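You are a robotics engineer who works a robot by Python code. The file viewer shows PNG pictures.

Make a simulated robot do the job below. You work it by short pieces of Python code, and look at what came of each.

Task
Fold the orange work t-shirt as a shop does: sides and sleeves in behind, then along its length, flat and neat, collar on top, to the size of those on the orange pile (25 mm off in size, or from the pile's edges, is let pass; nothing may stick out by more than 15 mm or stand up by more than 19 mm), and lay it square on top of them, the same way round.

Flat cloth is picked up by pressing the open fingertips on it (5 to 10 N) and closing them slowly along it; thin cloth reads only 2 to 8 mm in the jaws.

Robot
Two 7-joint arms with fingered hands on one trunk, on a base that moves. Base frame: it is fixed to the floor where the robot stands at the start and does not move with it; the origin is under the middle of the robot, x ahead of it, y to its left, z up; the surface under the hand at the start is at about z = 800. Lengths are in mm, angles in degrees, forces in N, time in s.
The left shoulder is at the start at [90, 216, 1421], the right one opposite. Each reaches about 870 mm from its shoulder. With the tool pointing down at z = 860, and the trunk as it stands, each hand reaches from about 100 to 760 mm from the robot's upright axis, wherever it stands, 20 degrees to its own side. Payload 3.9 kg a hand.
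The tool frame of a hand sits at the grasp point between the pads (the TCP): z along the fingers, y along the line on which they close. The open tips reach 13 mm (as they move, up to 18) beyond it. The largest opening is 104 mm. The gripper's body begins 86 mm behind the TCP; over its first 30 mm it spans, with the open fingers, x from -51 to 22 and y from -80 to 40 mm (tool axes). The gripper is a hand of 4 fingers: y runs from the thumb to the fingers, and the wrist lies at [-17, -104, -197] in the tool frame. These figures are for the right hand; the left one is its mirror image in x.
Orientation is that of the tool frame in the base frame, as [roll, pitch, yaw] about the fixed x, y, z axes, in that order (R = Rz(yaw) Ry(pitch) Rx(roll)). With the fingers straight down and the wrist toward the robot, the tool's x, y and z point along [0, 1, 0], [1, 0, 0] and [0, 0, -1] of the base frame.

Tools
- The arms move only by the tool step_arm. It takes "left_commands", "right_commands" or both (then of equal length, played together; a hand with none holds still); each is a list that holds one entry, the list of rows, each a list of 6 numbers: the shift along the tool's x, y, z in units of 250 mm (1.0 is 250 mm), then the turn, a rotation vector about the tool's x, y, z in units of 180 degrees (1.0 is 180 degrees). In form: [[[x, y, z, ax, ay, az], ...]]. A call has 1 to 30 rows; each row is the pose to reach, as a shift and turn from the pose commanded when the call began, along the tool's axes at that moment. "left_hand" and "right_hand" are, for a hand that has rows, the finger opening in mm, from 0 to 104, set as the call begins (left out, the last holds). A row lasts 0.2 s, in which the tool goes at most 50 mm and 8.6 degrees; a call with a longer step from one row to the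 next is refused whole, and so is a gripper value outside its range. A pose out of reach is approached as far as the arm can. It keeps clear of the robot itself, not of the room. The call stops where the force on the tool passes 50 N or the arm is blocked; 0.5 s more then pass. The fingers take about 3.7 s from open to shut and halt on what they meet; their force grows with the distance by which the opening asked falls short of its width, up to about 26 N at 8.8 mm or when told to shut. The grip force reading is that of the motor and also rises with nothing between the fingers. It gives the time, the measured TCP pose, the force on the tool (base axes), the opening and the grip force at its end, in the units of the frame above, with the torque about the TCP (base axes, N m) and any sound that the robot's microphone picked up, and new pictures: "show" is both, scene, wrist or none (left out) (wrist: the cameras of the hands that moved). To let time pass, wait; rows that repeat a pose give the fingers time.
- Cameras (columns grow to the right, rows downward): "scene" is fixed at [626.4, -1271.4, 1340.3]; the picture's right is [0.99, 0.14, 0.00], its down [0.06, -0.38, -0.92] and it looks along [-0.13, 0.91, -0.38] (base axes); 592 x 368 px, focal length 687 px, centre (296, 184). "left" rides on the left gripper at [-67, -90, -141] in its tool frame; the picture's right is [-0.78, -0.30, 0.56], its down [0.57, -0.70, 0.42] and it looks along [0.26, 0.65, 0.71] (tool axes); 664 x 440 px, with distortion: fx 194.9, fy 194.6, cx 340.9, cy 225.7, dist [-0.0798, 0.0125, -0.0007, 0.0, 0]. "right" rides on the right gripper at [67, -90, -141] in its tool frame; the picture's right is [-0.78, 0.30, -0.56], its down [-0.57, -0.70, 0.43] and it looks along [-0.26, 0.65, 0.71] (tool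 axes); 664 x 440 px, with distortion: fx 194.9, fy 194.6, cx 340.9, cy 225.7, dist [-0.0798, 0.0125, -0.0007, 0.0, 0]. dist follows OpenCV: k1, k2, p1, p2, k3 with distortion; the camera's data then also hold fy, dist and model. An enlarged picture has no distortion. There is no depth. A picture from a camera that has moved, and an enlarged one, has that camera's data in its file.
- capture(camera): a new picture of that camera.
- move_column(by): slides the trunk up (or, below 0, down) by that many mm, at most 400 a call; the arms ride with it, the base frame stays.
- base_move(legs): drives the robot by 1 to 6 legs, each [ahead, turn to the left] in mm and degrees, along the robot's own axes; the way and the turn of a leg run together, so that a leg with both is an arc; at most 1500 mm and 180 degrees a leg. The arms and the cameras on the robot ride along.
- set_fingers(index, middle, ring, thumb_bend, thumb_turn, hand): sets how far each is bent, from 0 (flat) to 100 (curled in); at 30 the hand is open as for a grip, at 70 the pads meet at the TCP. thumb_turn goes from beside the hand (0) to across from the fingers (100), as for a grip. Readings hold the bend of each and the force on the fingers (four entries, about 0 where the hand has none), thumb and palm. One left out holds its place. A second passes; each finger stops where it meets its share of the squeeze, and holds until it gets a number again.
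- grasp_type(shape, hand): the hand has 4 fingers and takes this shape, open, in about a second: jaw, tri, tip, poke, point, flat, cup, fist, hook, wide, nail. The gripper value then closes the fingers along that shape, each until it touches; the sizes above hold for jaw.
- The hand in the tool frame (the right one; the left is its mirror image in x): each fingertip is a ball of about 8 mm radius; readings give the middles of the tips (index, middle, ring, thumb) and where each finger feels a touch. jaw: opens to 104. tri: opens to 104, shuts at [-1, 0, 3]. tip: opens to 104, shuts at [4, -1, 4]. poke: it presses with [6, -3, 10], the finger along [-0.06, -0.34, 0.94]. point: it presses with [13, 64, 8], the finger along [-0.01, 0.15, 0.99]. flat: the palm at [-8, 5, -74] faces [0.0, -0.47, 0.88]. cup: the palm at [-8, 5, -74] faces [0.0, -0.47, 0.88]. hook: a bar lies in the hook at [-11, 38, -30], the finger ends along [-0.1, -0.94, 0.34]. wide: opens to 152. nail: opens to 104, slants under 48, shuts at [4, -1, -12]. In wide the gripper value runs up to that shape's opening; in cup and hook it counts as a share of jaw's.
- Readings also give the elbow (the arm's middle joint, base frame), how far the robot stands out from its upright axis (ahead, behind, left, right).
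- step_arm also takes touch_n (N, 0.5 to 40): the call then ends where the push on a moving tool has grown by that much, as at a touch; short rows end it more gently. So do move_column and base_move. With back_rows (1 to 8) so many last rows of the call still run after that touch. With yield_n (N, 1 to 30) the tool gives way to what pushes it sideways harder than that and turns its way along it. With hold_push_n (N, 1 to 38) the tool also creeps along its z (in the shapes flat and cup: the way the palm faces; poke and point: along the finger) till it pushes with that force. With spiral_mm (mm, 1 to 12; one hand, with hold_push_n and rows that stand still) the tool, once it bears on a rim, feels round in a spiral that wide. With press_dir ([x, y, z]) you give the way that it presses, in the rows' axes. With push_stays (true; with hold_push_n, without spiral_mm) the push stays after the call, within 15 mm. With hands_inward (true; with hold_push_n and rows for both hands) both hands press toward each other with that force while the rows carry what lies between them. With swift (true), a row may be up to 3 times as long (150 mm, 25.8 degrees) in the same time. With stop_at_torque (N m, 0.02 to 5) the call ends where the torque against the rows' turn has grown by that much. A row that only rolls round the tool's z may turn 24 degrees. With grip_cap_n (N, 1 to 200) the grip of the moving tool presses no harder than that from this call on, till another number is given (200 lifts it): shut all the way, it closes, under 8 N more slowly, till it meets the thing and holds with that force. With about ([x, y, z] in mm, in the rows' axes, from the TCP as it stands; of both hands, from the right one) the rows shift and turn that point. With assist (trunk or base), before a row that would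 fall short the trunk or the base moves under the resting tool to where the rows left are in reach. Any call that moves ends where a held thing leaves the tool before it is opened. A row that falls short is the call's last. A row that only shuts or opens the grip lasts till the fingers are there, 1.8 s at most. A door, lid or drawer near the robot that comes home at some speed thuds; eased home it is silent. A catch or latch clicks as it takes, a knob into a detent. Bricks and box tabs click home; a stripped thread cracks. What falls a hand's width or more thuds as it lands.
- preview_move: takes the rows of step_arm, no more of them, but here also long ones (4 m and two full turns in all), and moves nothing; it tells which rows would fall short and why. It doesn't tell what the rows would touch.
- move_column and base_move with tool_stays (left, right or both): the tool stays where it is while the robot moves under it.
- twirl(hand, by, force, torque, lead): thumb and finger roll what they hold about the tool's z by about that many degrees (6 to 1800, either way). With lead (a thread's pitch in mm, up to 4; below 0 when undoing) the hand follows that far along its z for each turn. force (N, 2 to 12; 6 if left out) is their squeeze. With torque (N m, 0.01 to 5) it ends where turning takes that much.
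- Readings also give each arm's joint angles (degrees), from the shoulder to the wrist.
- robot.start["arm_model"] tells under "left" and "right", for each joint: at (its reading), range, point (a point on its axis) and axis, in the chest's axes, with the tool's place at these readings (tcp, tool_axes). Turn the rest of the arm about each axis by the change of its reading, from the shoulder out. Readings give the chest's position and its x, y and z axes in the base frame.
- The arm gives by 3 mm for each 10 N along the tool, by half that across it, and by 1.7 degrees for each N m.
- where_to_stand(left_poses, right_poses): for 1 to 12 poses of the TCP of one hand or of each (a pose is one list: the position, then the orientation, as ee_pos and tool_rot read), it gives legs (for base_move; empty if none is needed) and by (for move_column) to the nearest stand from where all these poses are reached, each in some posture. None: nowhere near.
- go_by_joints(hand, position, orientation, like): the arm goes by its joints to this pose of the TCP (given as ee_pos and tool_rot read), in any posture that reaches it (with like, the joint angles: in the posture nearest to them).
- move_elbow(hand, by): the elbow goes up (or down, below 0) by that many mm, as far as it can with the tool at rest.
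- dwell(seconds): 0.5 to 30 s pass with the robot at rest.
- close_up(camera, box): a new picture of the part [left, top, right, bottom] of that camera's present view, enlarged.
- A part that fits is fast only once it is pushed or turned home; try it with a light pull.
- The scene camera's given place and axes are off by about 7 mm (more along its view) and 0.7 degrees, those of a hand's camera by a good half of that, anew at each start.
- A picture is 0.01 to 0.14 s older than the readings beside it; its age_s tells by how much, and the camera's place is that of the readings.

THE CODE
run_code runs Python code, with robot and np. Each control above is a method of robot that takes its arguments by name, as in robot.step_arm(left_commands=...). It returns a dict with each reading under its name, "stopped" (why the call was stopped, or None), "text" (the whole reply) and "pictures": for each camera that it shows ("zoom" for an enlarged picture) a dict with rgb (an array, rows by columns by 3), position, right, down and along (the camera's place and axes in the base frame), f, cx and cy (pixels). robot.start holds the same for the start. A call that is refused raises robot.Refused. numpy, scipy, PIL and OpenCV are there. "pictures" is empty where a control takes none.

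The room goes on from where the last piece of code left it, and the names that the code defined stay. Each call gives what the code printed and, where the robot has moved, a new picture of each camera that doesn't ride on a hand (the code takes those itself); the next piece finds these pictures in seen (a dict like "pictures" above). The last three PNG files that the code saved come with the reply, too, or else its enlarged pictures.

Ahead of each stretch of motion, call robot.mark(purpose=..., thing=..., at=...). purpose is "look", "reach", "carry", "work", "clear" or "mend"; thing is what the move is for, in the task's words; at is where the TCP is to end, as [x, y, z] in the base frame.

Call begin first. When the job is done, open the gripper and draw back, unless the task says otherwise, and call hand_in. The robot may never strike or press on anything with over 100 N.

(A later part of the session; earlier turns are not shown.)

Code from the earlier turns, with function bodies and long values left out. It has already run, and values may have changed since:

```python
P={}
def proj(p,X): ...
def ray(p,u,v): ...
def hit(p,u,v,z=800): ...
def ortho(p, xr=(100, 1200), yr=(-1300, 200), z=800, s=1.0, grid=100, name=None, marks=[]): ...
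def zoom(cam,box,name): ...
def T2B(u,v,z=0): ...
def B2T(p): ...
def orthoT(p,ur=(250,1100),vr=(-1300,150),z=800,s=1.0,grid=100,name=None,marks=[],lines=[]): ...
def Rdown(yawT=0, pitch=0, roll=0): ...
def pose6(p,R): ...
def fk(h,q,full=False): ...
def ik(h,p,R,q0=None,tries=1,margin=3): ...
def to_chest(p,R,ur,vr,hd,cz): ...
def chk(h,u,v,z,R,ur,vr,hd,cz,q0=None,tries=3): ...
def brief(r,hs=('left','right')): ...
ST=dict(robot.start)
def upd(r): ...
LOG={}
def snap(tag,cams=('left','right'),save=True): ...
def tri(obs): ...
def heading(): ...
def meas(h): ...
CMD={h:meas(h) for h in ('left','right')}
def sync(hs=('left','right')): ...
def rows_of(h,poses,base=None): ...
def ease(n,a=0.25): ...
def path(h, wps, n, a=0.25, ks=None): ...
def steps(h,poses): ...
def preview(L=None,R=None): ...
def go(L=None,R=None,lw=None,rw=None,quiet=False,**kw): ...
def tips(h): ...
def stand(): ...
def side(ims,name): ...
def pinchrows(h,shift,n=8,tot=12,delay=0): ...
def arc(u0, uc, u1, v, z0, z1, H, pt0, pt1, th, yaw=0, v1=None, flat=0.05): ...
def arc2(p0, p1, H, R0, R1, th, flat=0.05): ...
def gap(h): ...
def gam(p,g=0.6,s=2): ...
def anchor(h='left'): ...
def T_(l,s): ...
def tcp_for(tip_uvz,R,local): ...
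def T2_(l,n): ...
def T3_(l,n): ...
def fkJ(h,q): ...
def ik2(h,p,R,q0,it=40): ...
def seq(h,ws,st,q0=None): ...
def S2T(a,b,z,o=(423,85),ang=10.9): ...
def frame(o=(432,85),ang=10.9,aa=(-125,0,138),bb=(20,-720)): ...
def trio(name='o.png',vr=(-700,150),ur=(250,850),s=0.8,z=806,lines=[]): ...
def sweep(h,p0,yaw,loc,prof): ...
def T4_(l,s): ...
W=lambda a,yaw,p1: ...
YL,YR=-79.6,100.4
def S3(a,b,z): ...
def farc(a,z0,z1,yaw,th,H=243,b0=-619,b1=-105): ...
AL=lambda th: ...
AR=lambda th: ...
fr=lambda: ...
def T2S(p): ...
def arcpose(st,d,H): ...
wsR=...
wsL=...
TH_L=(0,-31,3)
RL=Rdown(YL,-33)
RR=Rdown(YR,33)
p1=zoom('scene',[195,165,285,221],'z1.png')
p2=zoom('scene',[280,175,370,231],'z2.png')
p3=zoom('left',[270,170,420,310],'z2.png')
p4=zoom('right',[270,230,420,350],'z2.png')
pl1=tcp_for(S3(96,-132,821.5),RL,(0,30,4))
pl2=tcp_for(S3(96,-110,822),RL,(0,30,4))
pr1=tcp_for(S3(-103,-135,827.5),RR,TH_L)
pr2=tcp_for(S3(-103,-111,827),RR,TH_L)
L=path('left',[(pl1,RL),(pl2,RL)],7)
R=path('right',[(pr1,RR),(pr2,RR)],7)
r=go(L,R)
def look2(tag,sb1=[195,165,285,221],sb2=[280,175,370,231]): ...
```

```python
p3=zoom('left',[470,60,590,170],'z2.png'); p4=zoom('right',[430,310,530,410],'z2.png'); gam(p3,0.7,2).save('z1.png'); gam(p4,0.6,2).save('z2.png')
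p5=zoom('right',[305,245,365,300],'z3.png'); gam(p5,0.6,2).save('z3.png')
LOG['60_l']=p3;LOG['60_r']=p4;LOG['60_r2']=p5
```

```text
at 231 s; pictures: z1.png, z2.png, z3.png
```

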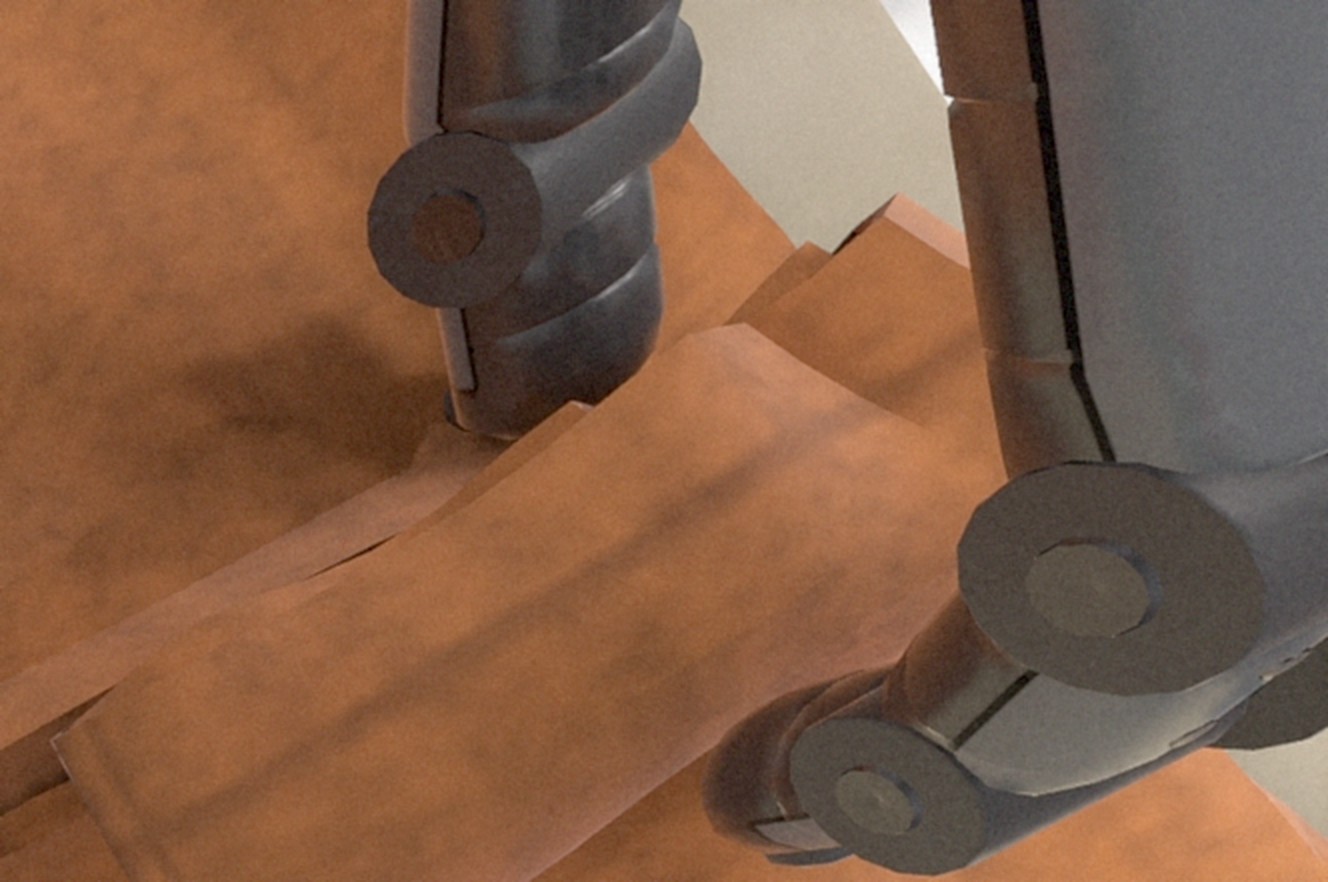

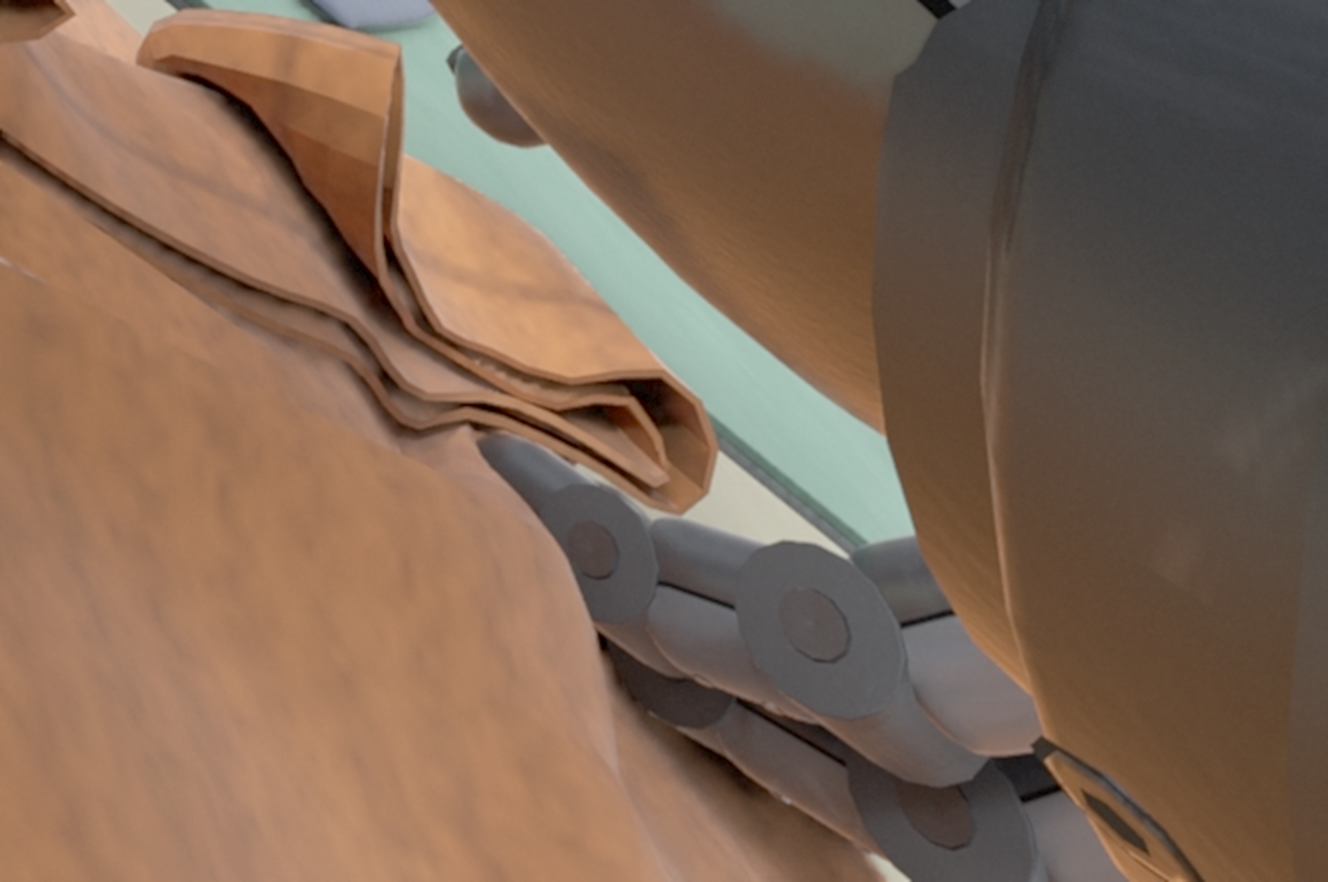

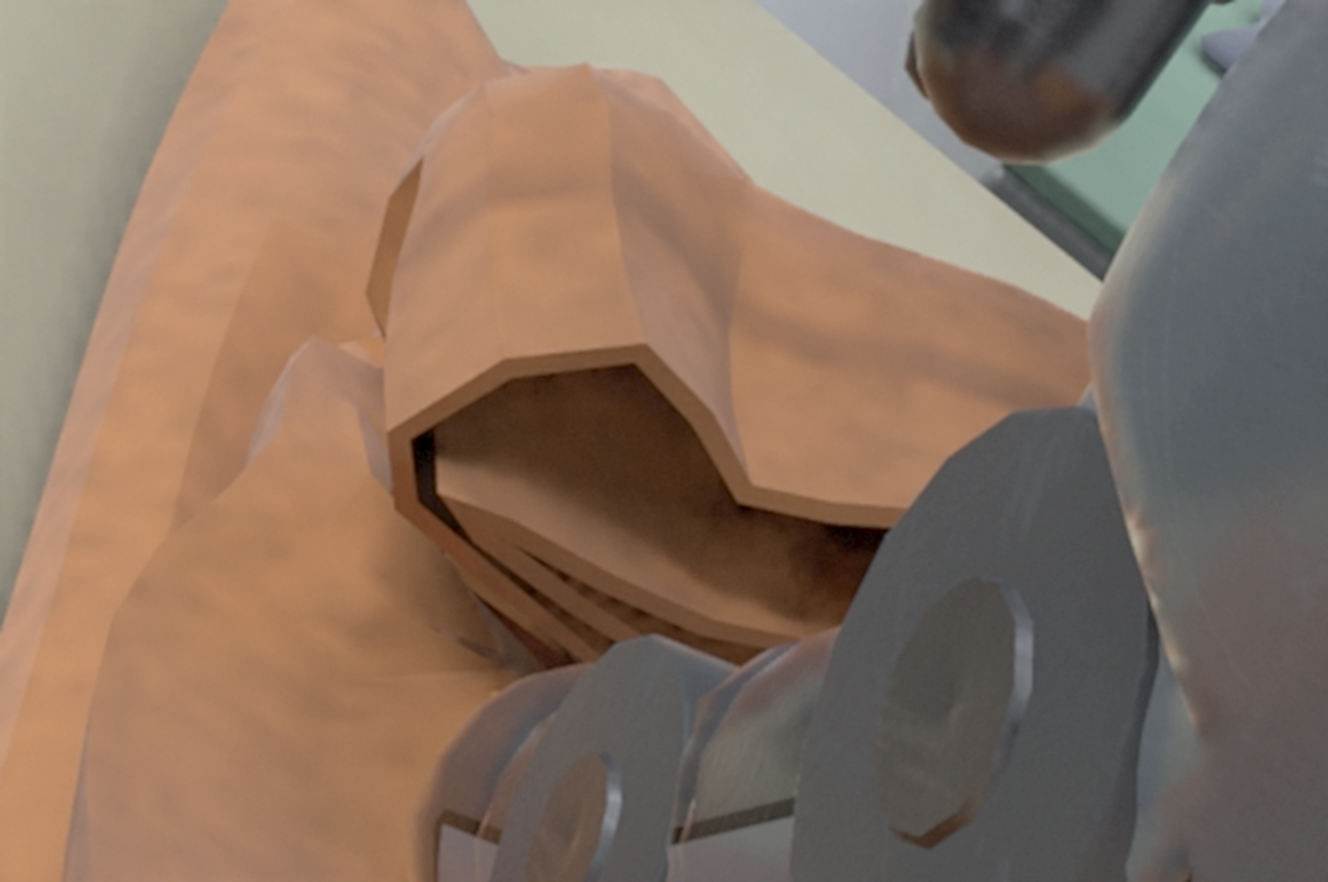

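```python
robot.mark(purpose='work',thing='turned-back hem of the orange t-shirt',at=[float(x) for x in T2B(*S3(-100,-10,845))])
def shiftS(h,da,db,dz,n,R=None):
    p,R0=CMD[h]; s=T2S(B2T(p)); return path(h,[(S3(s[0]+da,s[1]+db,s[2]+dz),R0 if R is None else R)],n)
L=shiftS('left',0,5,0,5); R=shiftS('right',0,5,-2,5)
r=go(L,R,lw=24,rw=24,grip_cap_n=10)
print([T2S(t) for t in tips('left')],[T2S(t) for t in tips('right')]); print(ST['left_finger forces'],ST['right_finger forces'])
snap('61',save=False)
p3=zoom('left',[470,60,590,170],'z2.png'); p4=zoom('right',[430,310,530,410],'z2.png'); p5=zoom('right',[295,235,385,310],'z2.png'); p6=zoom('left',[290,200,400,300],'z2.png')
side([gam(p3,0.7,1.4),gam(p5,0.6,1.4)],'z1.png'); side([gam(p6,0.7,1.4),gam(p4,0.6,1.4)],'z2.png')
p1=zoom('scene',[195,165,285,221],'z3.png'); p2=zoom('scene',[280,175,370,231],'z3.png')
side([gam(p1,0.7,1.6),gam(p2,0.7,1.6)],'z3.png')
```

```text
t 233.1 stopped None robot [52.5, -399.7, 15.3] chest z 1292.2
  left uvz [545.5   2.2 842.2] rot [-147.1, 0.0, -5.1] F [0.5, -0.7, 0.2] w 25.6 g 0.0 q [36.3, 29.2, -53.0, 89.6, 49.7, -86.5, -56.6]
  right uvz [349.7 -31.4 844.9] rot [147.1, 0.1, 175.2] F [1.0, -0.9, -0.3] w 17.8 g 0.6 q [7.8, 20.3, -71.0, 99.5, 3.6, -12.8, 10.5]
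  >> ["left joints allow a turn about the tool's z of: [140.0, -80.0]", "right joints allow a turn about the tool's z of: [30.0, -80.0]"]
[array([ 86.6, -97.1, 828.2]), array([106.2, -97.6, 827.9]), array([127.1, -99.2, 830.7]), array([ 94.2, -63.8, 851.6])] [array([-111.7,  -65.6,  850.6]), array([-91.8, -66.2, 850.1]), array([-73.2, -71.7, 850.2]), array([-103.1,  -93.8,  834.7])]
[0.1, 0.0, 0.0, 0.0, 0.0, 0.1] [0.1, 0.1, 0.1, 0.0, 0.1, 0.0]
at 234 s; pictures: scene, z1.png, z2.png, z3.png
```

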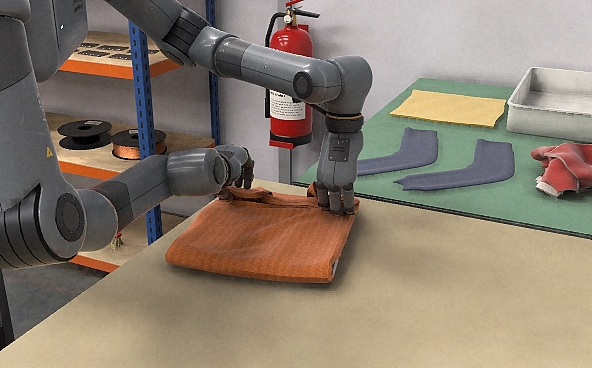

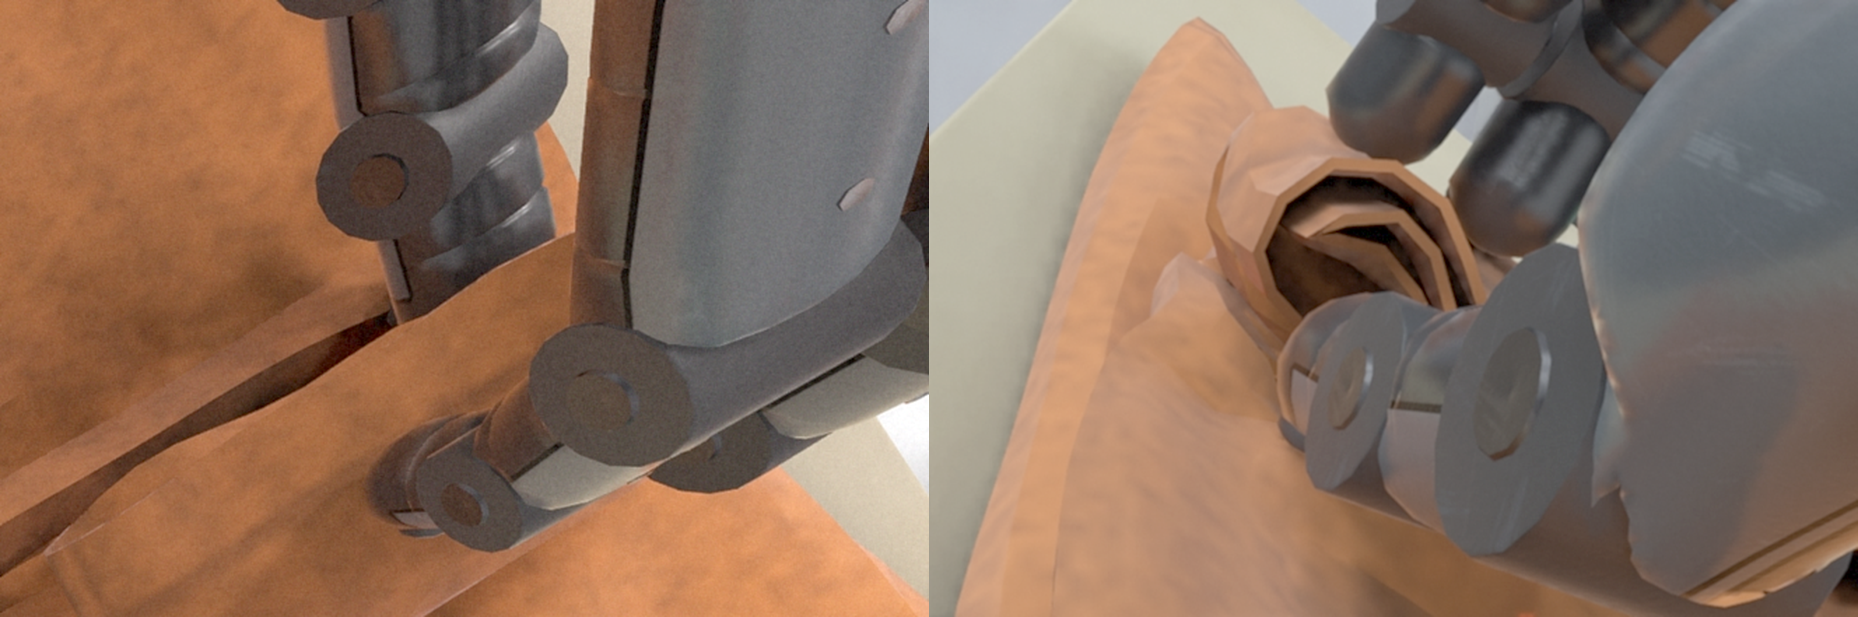

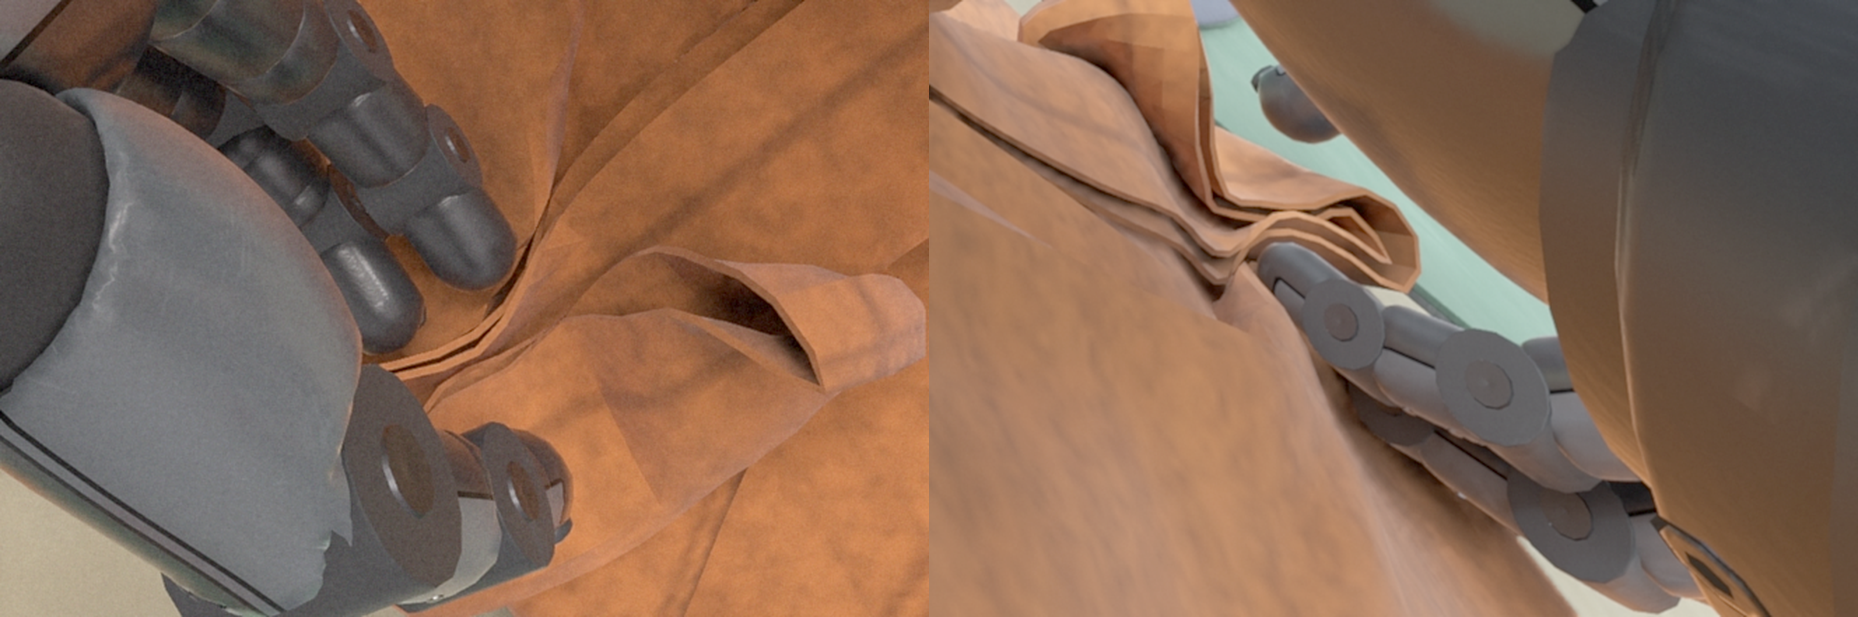

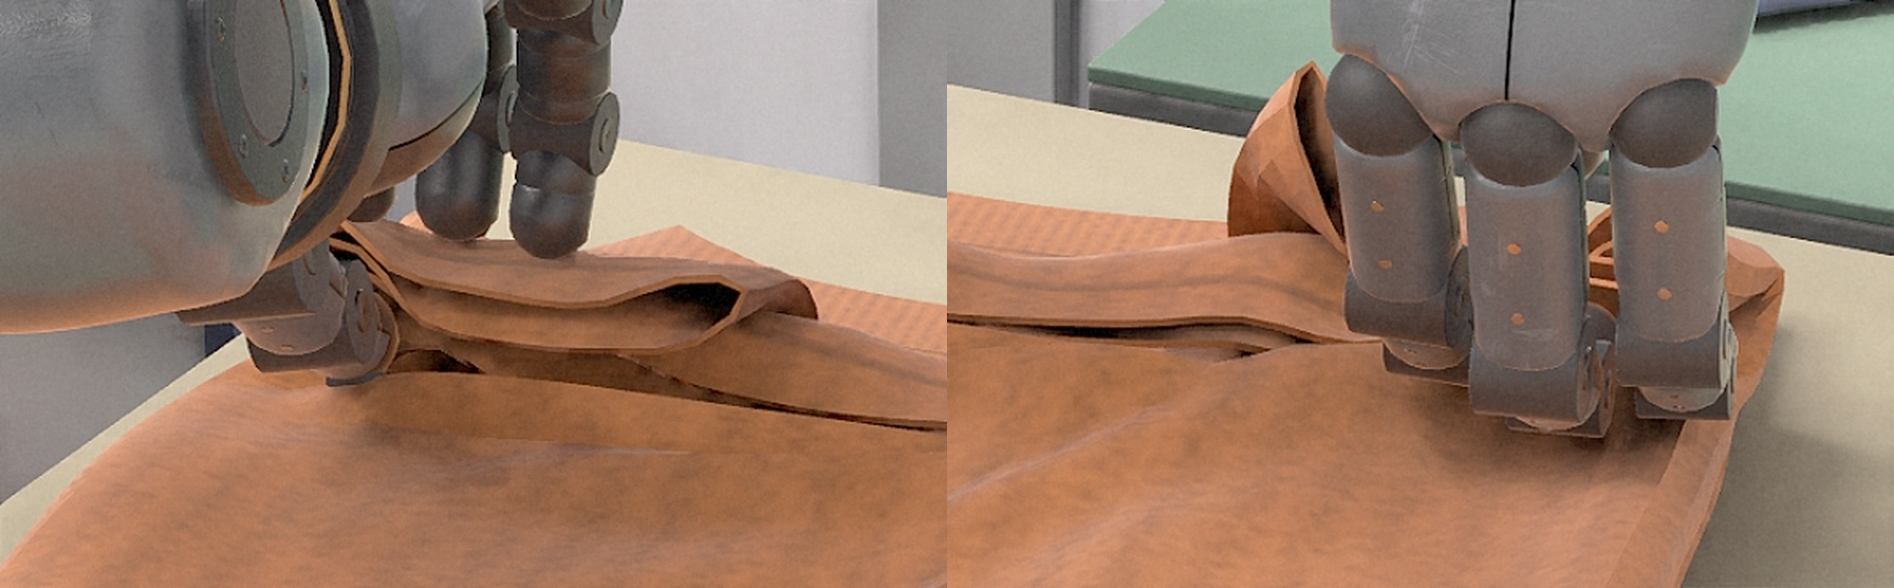

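```python
L=shiftS('left',0,5,2,4); R=shiftS('right',0,2,3,4)
r=go(L+[L[-1]]*3,R+[R[-1]]*3,lw=0,rw=0,grip_cap_n=14)
print(gap('left'),gap('right'),ST['left_finger forces'],ST['right_finger forces'])
print(T2S(B2T(ST['left_ee_pos'])),T2S(B2T(ST['right_ee_pos'])))
def look3(tag):
    snap(tag,save=False)
    p3=zoom('left',[470,60,590,170],'z2.png'); p4=zoom('right',[430,310,530,410],'z2.png'); p5=zoom('right',[295,235,385,310],'z2.png'); p6=zoom('left',[290,200,400,300],'z2.png')
    side([gam(p3,0.7,1.4),gam(p5,0.6,1.4)],'z1.png'); side([gam(p6,0.7,1.4),gam(p4,0.6,1.4)],'z2.png')
    p1=zoom('scene',[195,165,285,221],'z3.png'); p2=zoom('scene',[280,175,370,231],'z3.png')
    side([gam(p1,0.7,1.6),gam(p2,0.7,1.6)],'z3.png')
look3('62')
```

```text
t 236.8 stopped None robot [52.5, -399.7, 15.3] chest z 1292.2
  left uvz [545.    7.6 843.7] rot [-147.1, 0.0, -5.1] F [0.2, -0.4, 0.3] w 0.0 g 14.1 q [36.4, 29.8, -52.6, 89.7, 50.1, -86.6, -57.1]
  right uvz [349.4 -29.5 847.2] rot [147.1, 0.1, 175.2] F [1.1, -0.6, -0.5] w 6.1 g 14.6 q [7.9, 20.1, -71.0, 99.6, 3.6, -13.2, 10.6]
  >> ["left joints allow a turn about the tool's z of: [140.0, -80.0]", "right joints allow a turn about the tool's z of: [30.0, -80.0]"]
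[11.3, 15.6, 29.4] [16.5, 20.9, 33.2] [0.1, 0.0, 0.0, 0.0, 0.1, 0.0] [0.0, 0.0, 0.0, 0.1, 0.0, 0.0]
[ 96.  -77.3 843.7] [-103.   -79.8  847.2]
at 237 s; pictures: scene, z1.png, z2.png, z3.png
```

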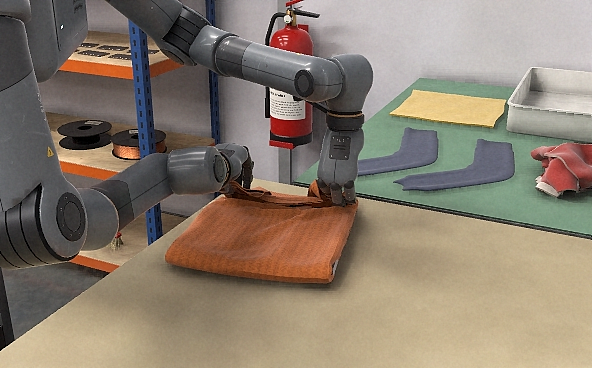

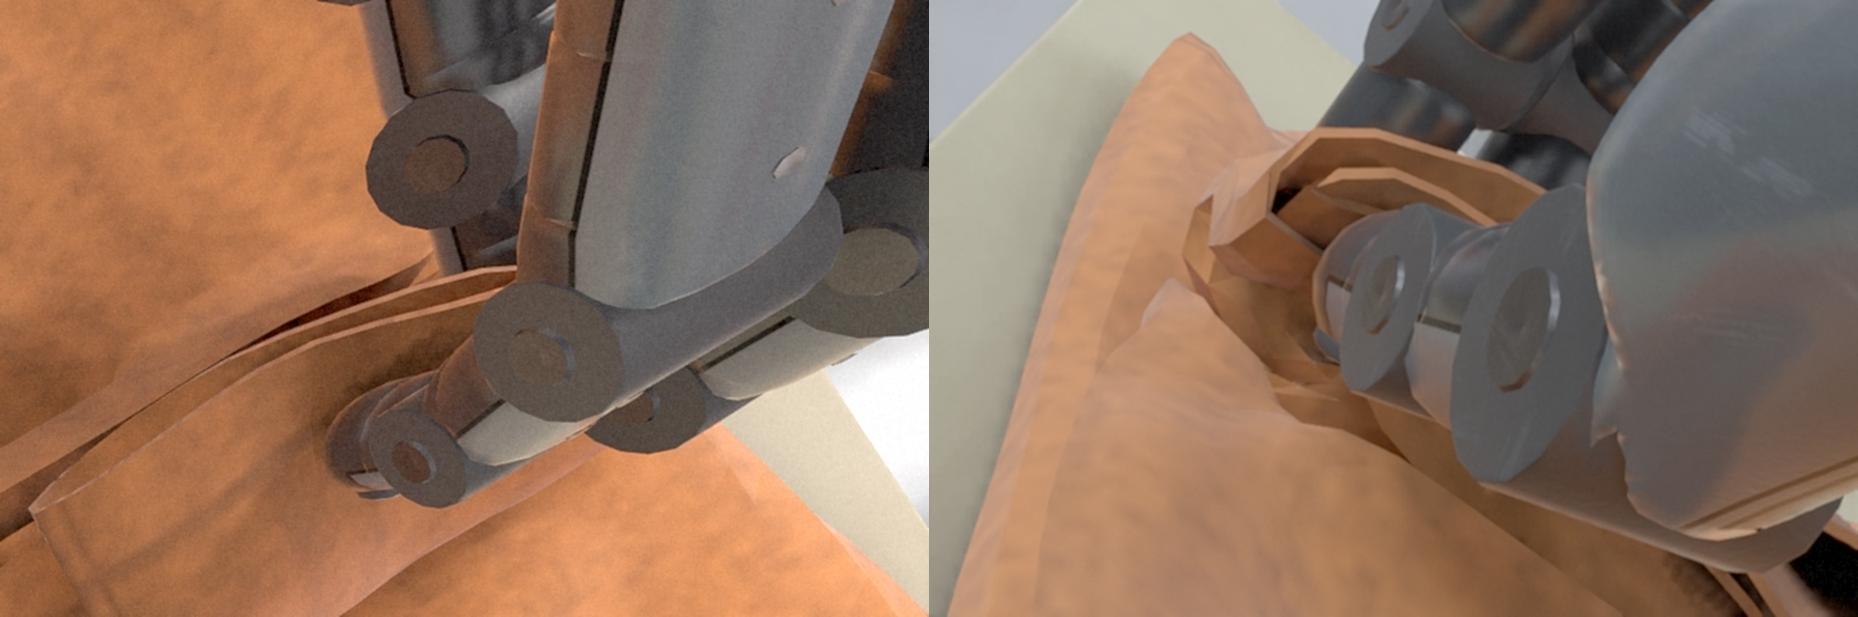

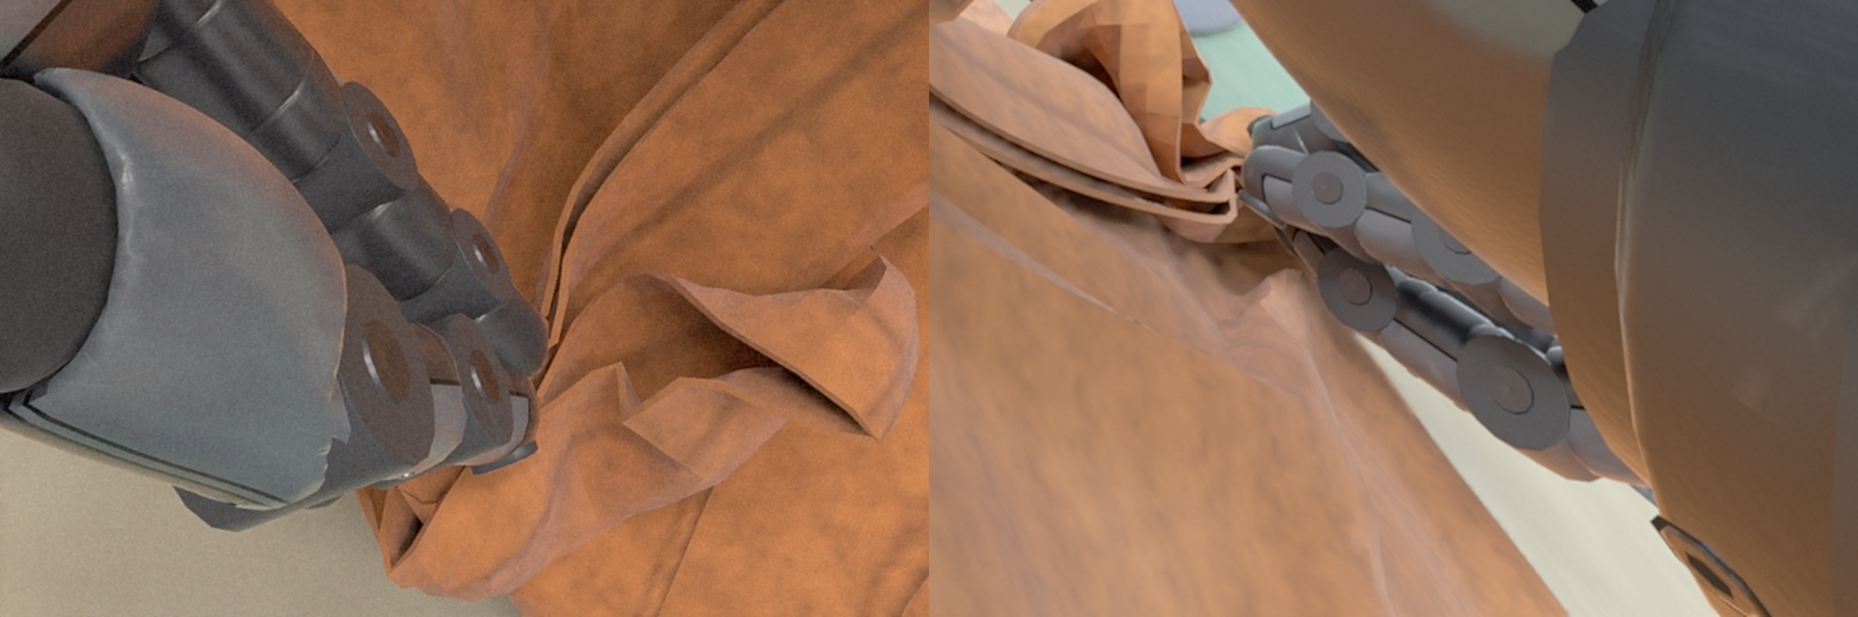

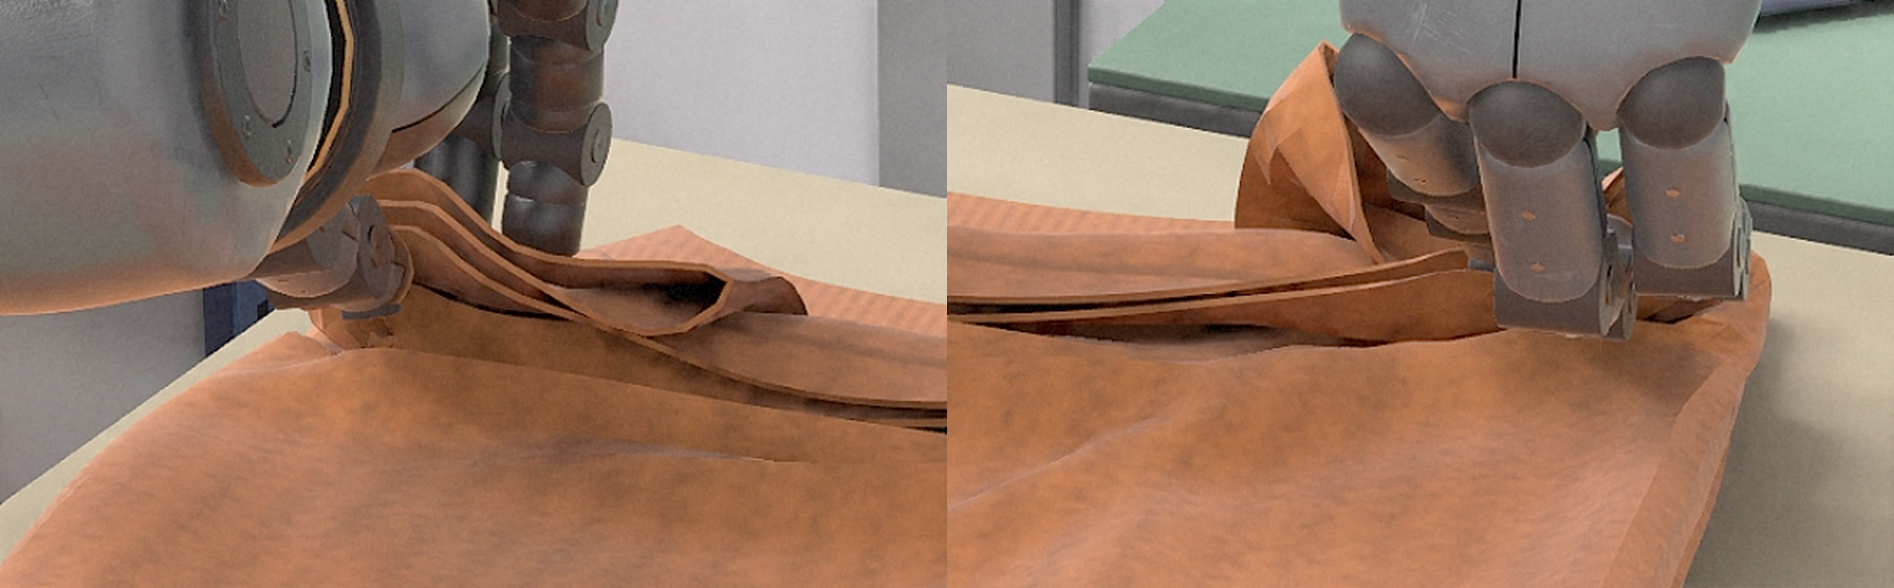

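```python
robot.mark(purpose='mend',thing='turned-back hem of the orange t-shirt',at=[float(x) for x in T2B(*S3(96,-64,848))])
L=path('left',[(S3(96,-74,843),RL),(S3(96,-64,847),RL)],8,a=0.15)
r=go(L,None,lw=44)
print([T2S(t) for t in tips('left')],ST['left_finger forces'])
look3('63')
```

```text
t 239.6 stopped None robot [52.5, -399.7, 15.3] chest z 1292.2
  left uvz [542.9  20.4 847.3] rot [-147.1, 0.1, -5.0] F [0.3, -0.5, 0.2] w 42.0 g 0.1 q [36.4, 31.0, -51.7, 89.8, 51.0, -86.7, -58.4]
  >> ["left joints allow a turn about the tool's z of: [140.0, -80.0]"]
[array([ 87.3, -87.3, 828.1]), array([107.3, -87.3, 827.7]), array([128.1, -88.9, 831.2]), array([ 96.3, -37.3, 862.5])] [0.0, 0.0, 0.1, 0.0, 0.1, 0.0]
at 240 s; pictures: scene, z1.png, z2.png, z3.png
```

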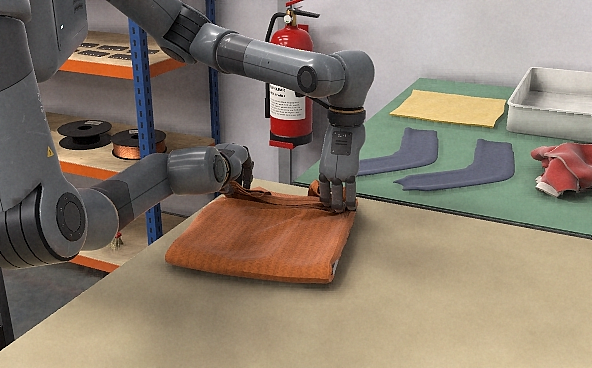

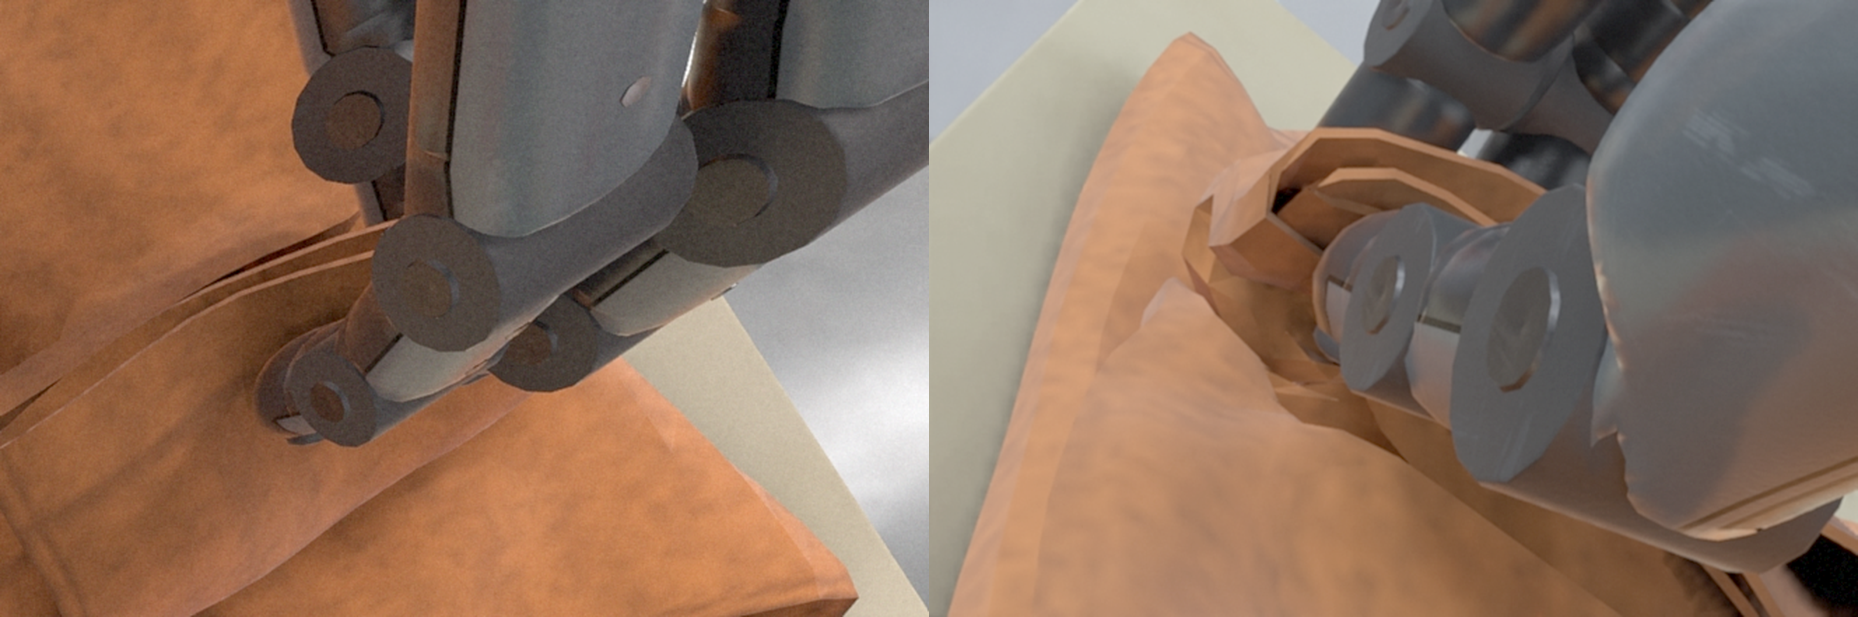

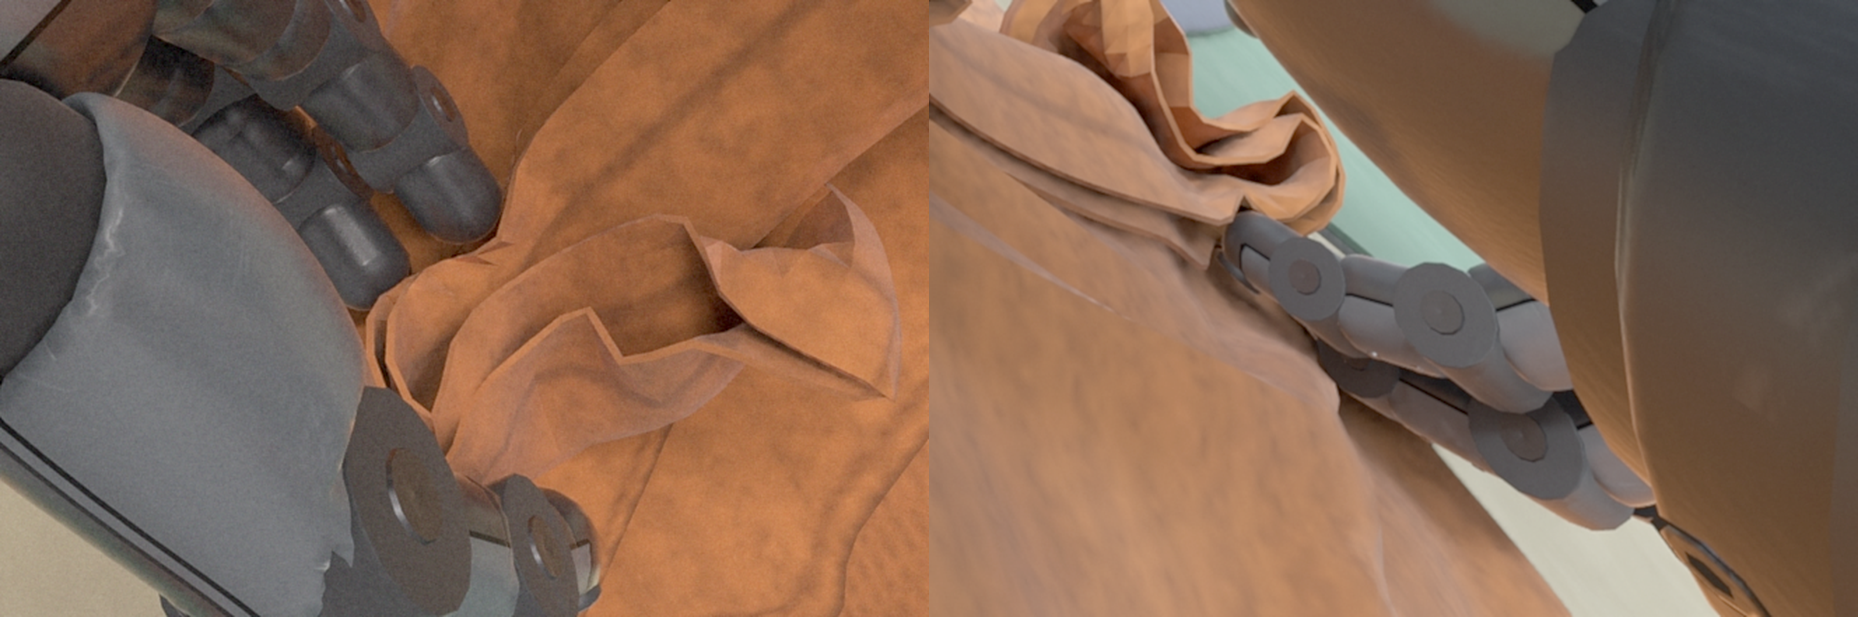

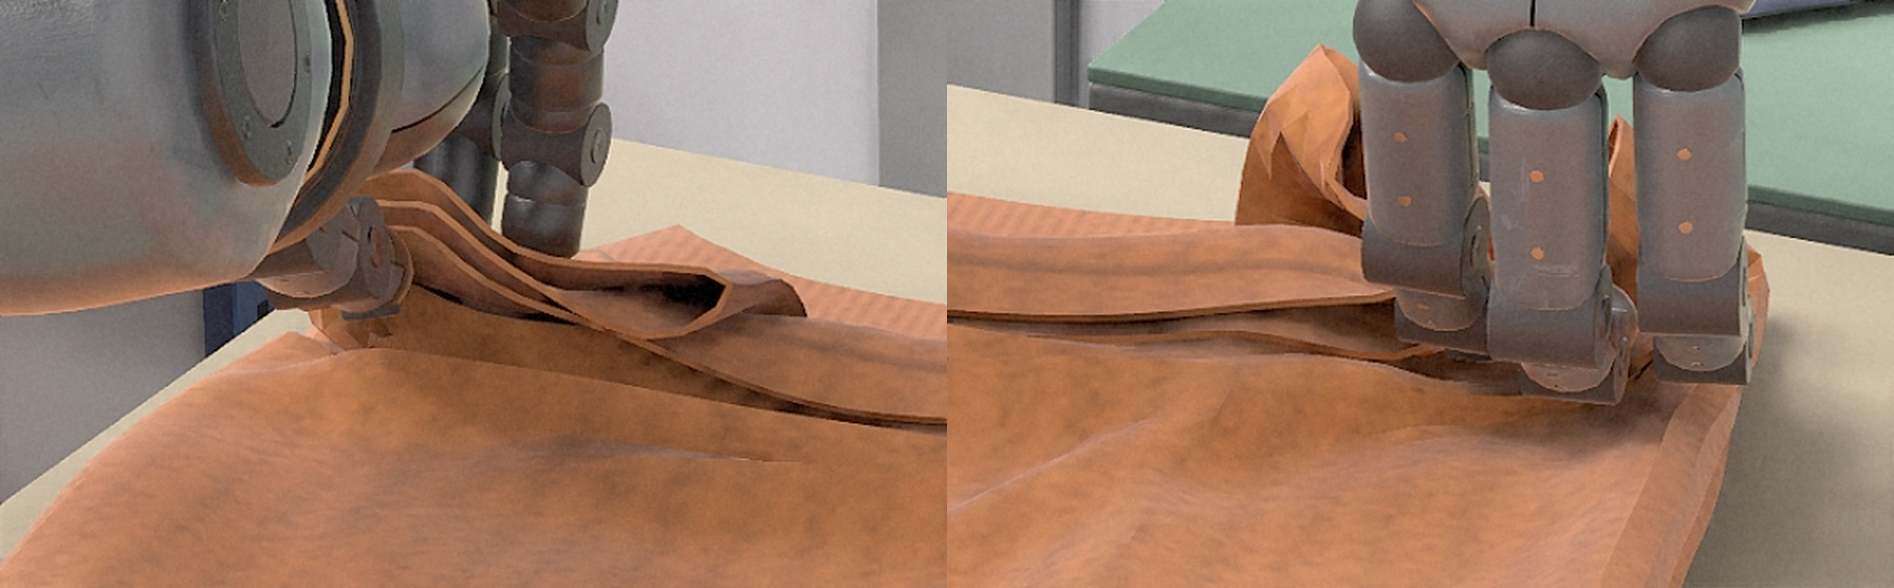

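```python
robot.mark(purpose='work',thing='turned-back hem of the orange t-shirt',at=[float(x) for x in T2B(*S3(-103,-10,845))])
W=[(tcp_for(S3(96,b,z),Rdown(YL,pt),(0,30,4)),Rdown(YL,pt)) for b,z,pt in [(-79,837,-28),(-66,840,-18),(-56,838,-10)]]
L=path('left',W,10)
R=path('right',[(S3(-103,-68,861),Rdown(YR,20)),(S3(-104,-48,866),Rdown(YR,3))],10)
r=go(L,R)
print([T2S(t) for t in tips('left')],gap('right'),anchor('right'))
def look4(tag):
    snap(tag,save=False)
    side([gam(P['left'],0.8,1.5),gam(P['right'],0.8,1.5)],'a.png')
    p5=zoom('right',[280,220,400,320],'z2.png'); p6=zoom('left',[280,190,440,320],'z2.png')
    side([gam(p6,0.7,1.4),gam(p5,0.6,1.4)],'z2.png')
    p1=zoom('scene',[205,160,295,216],'z3.png'); p2=zoom('scene',[280,165,370,221],'z3.png')
    side([gam(p1,0.7,1.6),gam(p2,0.7,1.6)],'z3.png')
look4('64')
```

```text
t 242.0 stopped None robot [52.5, -399.7, 15.3] chest z 1292.2
  left uvz [537.1  56.6 846.7] rot [-169.8, 0.1, -5.0] F [0.5, -0.3, 0.4] w 42.0 g 0.0 q [33.9, 34.5, -37.3, 81.0, 73.5, -84.4, -78.2]
  right uvz [3.431e+02 8.000e-01 8.659e+02] rot [176.9, -0.2, 175.2] F [-0.1, 0.4, 0.2] w 6.1 g 14.0 q [27.1, 7.4, -73.7, 97.9, 17.2, -56.9, 16.2]
  >> ["left joints allow a turn about the tool's z of: [120.0, -70.0]", "right joints allow a turn about the tool's z of: [40.0, -70.0]"]
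[array([ 88. , -56.3, 837.8]), array([107.9, -56.4, 837.5]), array([128.7, -56.6, 841.4]), array([ 96.8,   3. , 850.3])] [18.5, 20.8, 32.4] [-0.2  0.4  0.2]
at 242 s; pictures: scene, a.png, z2.png, z3.png
```

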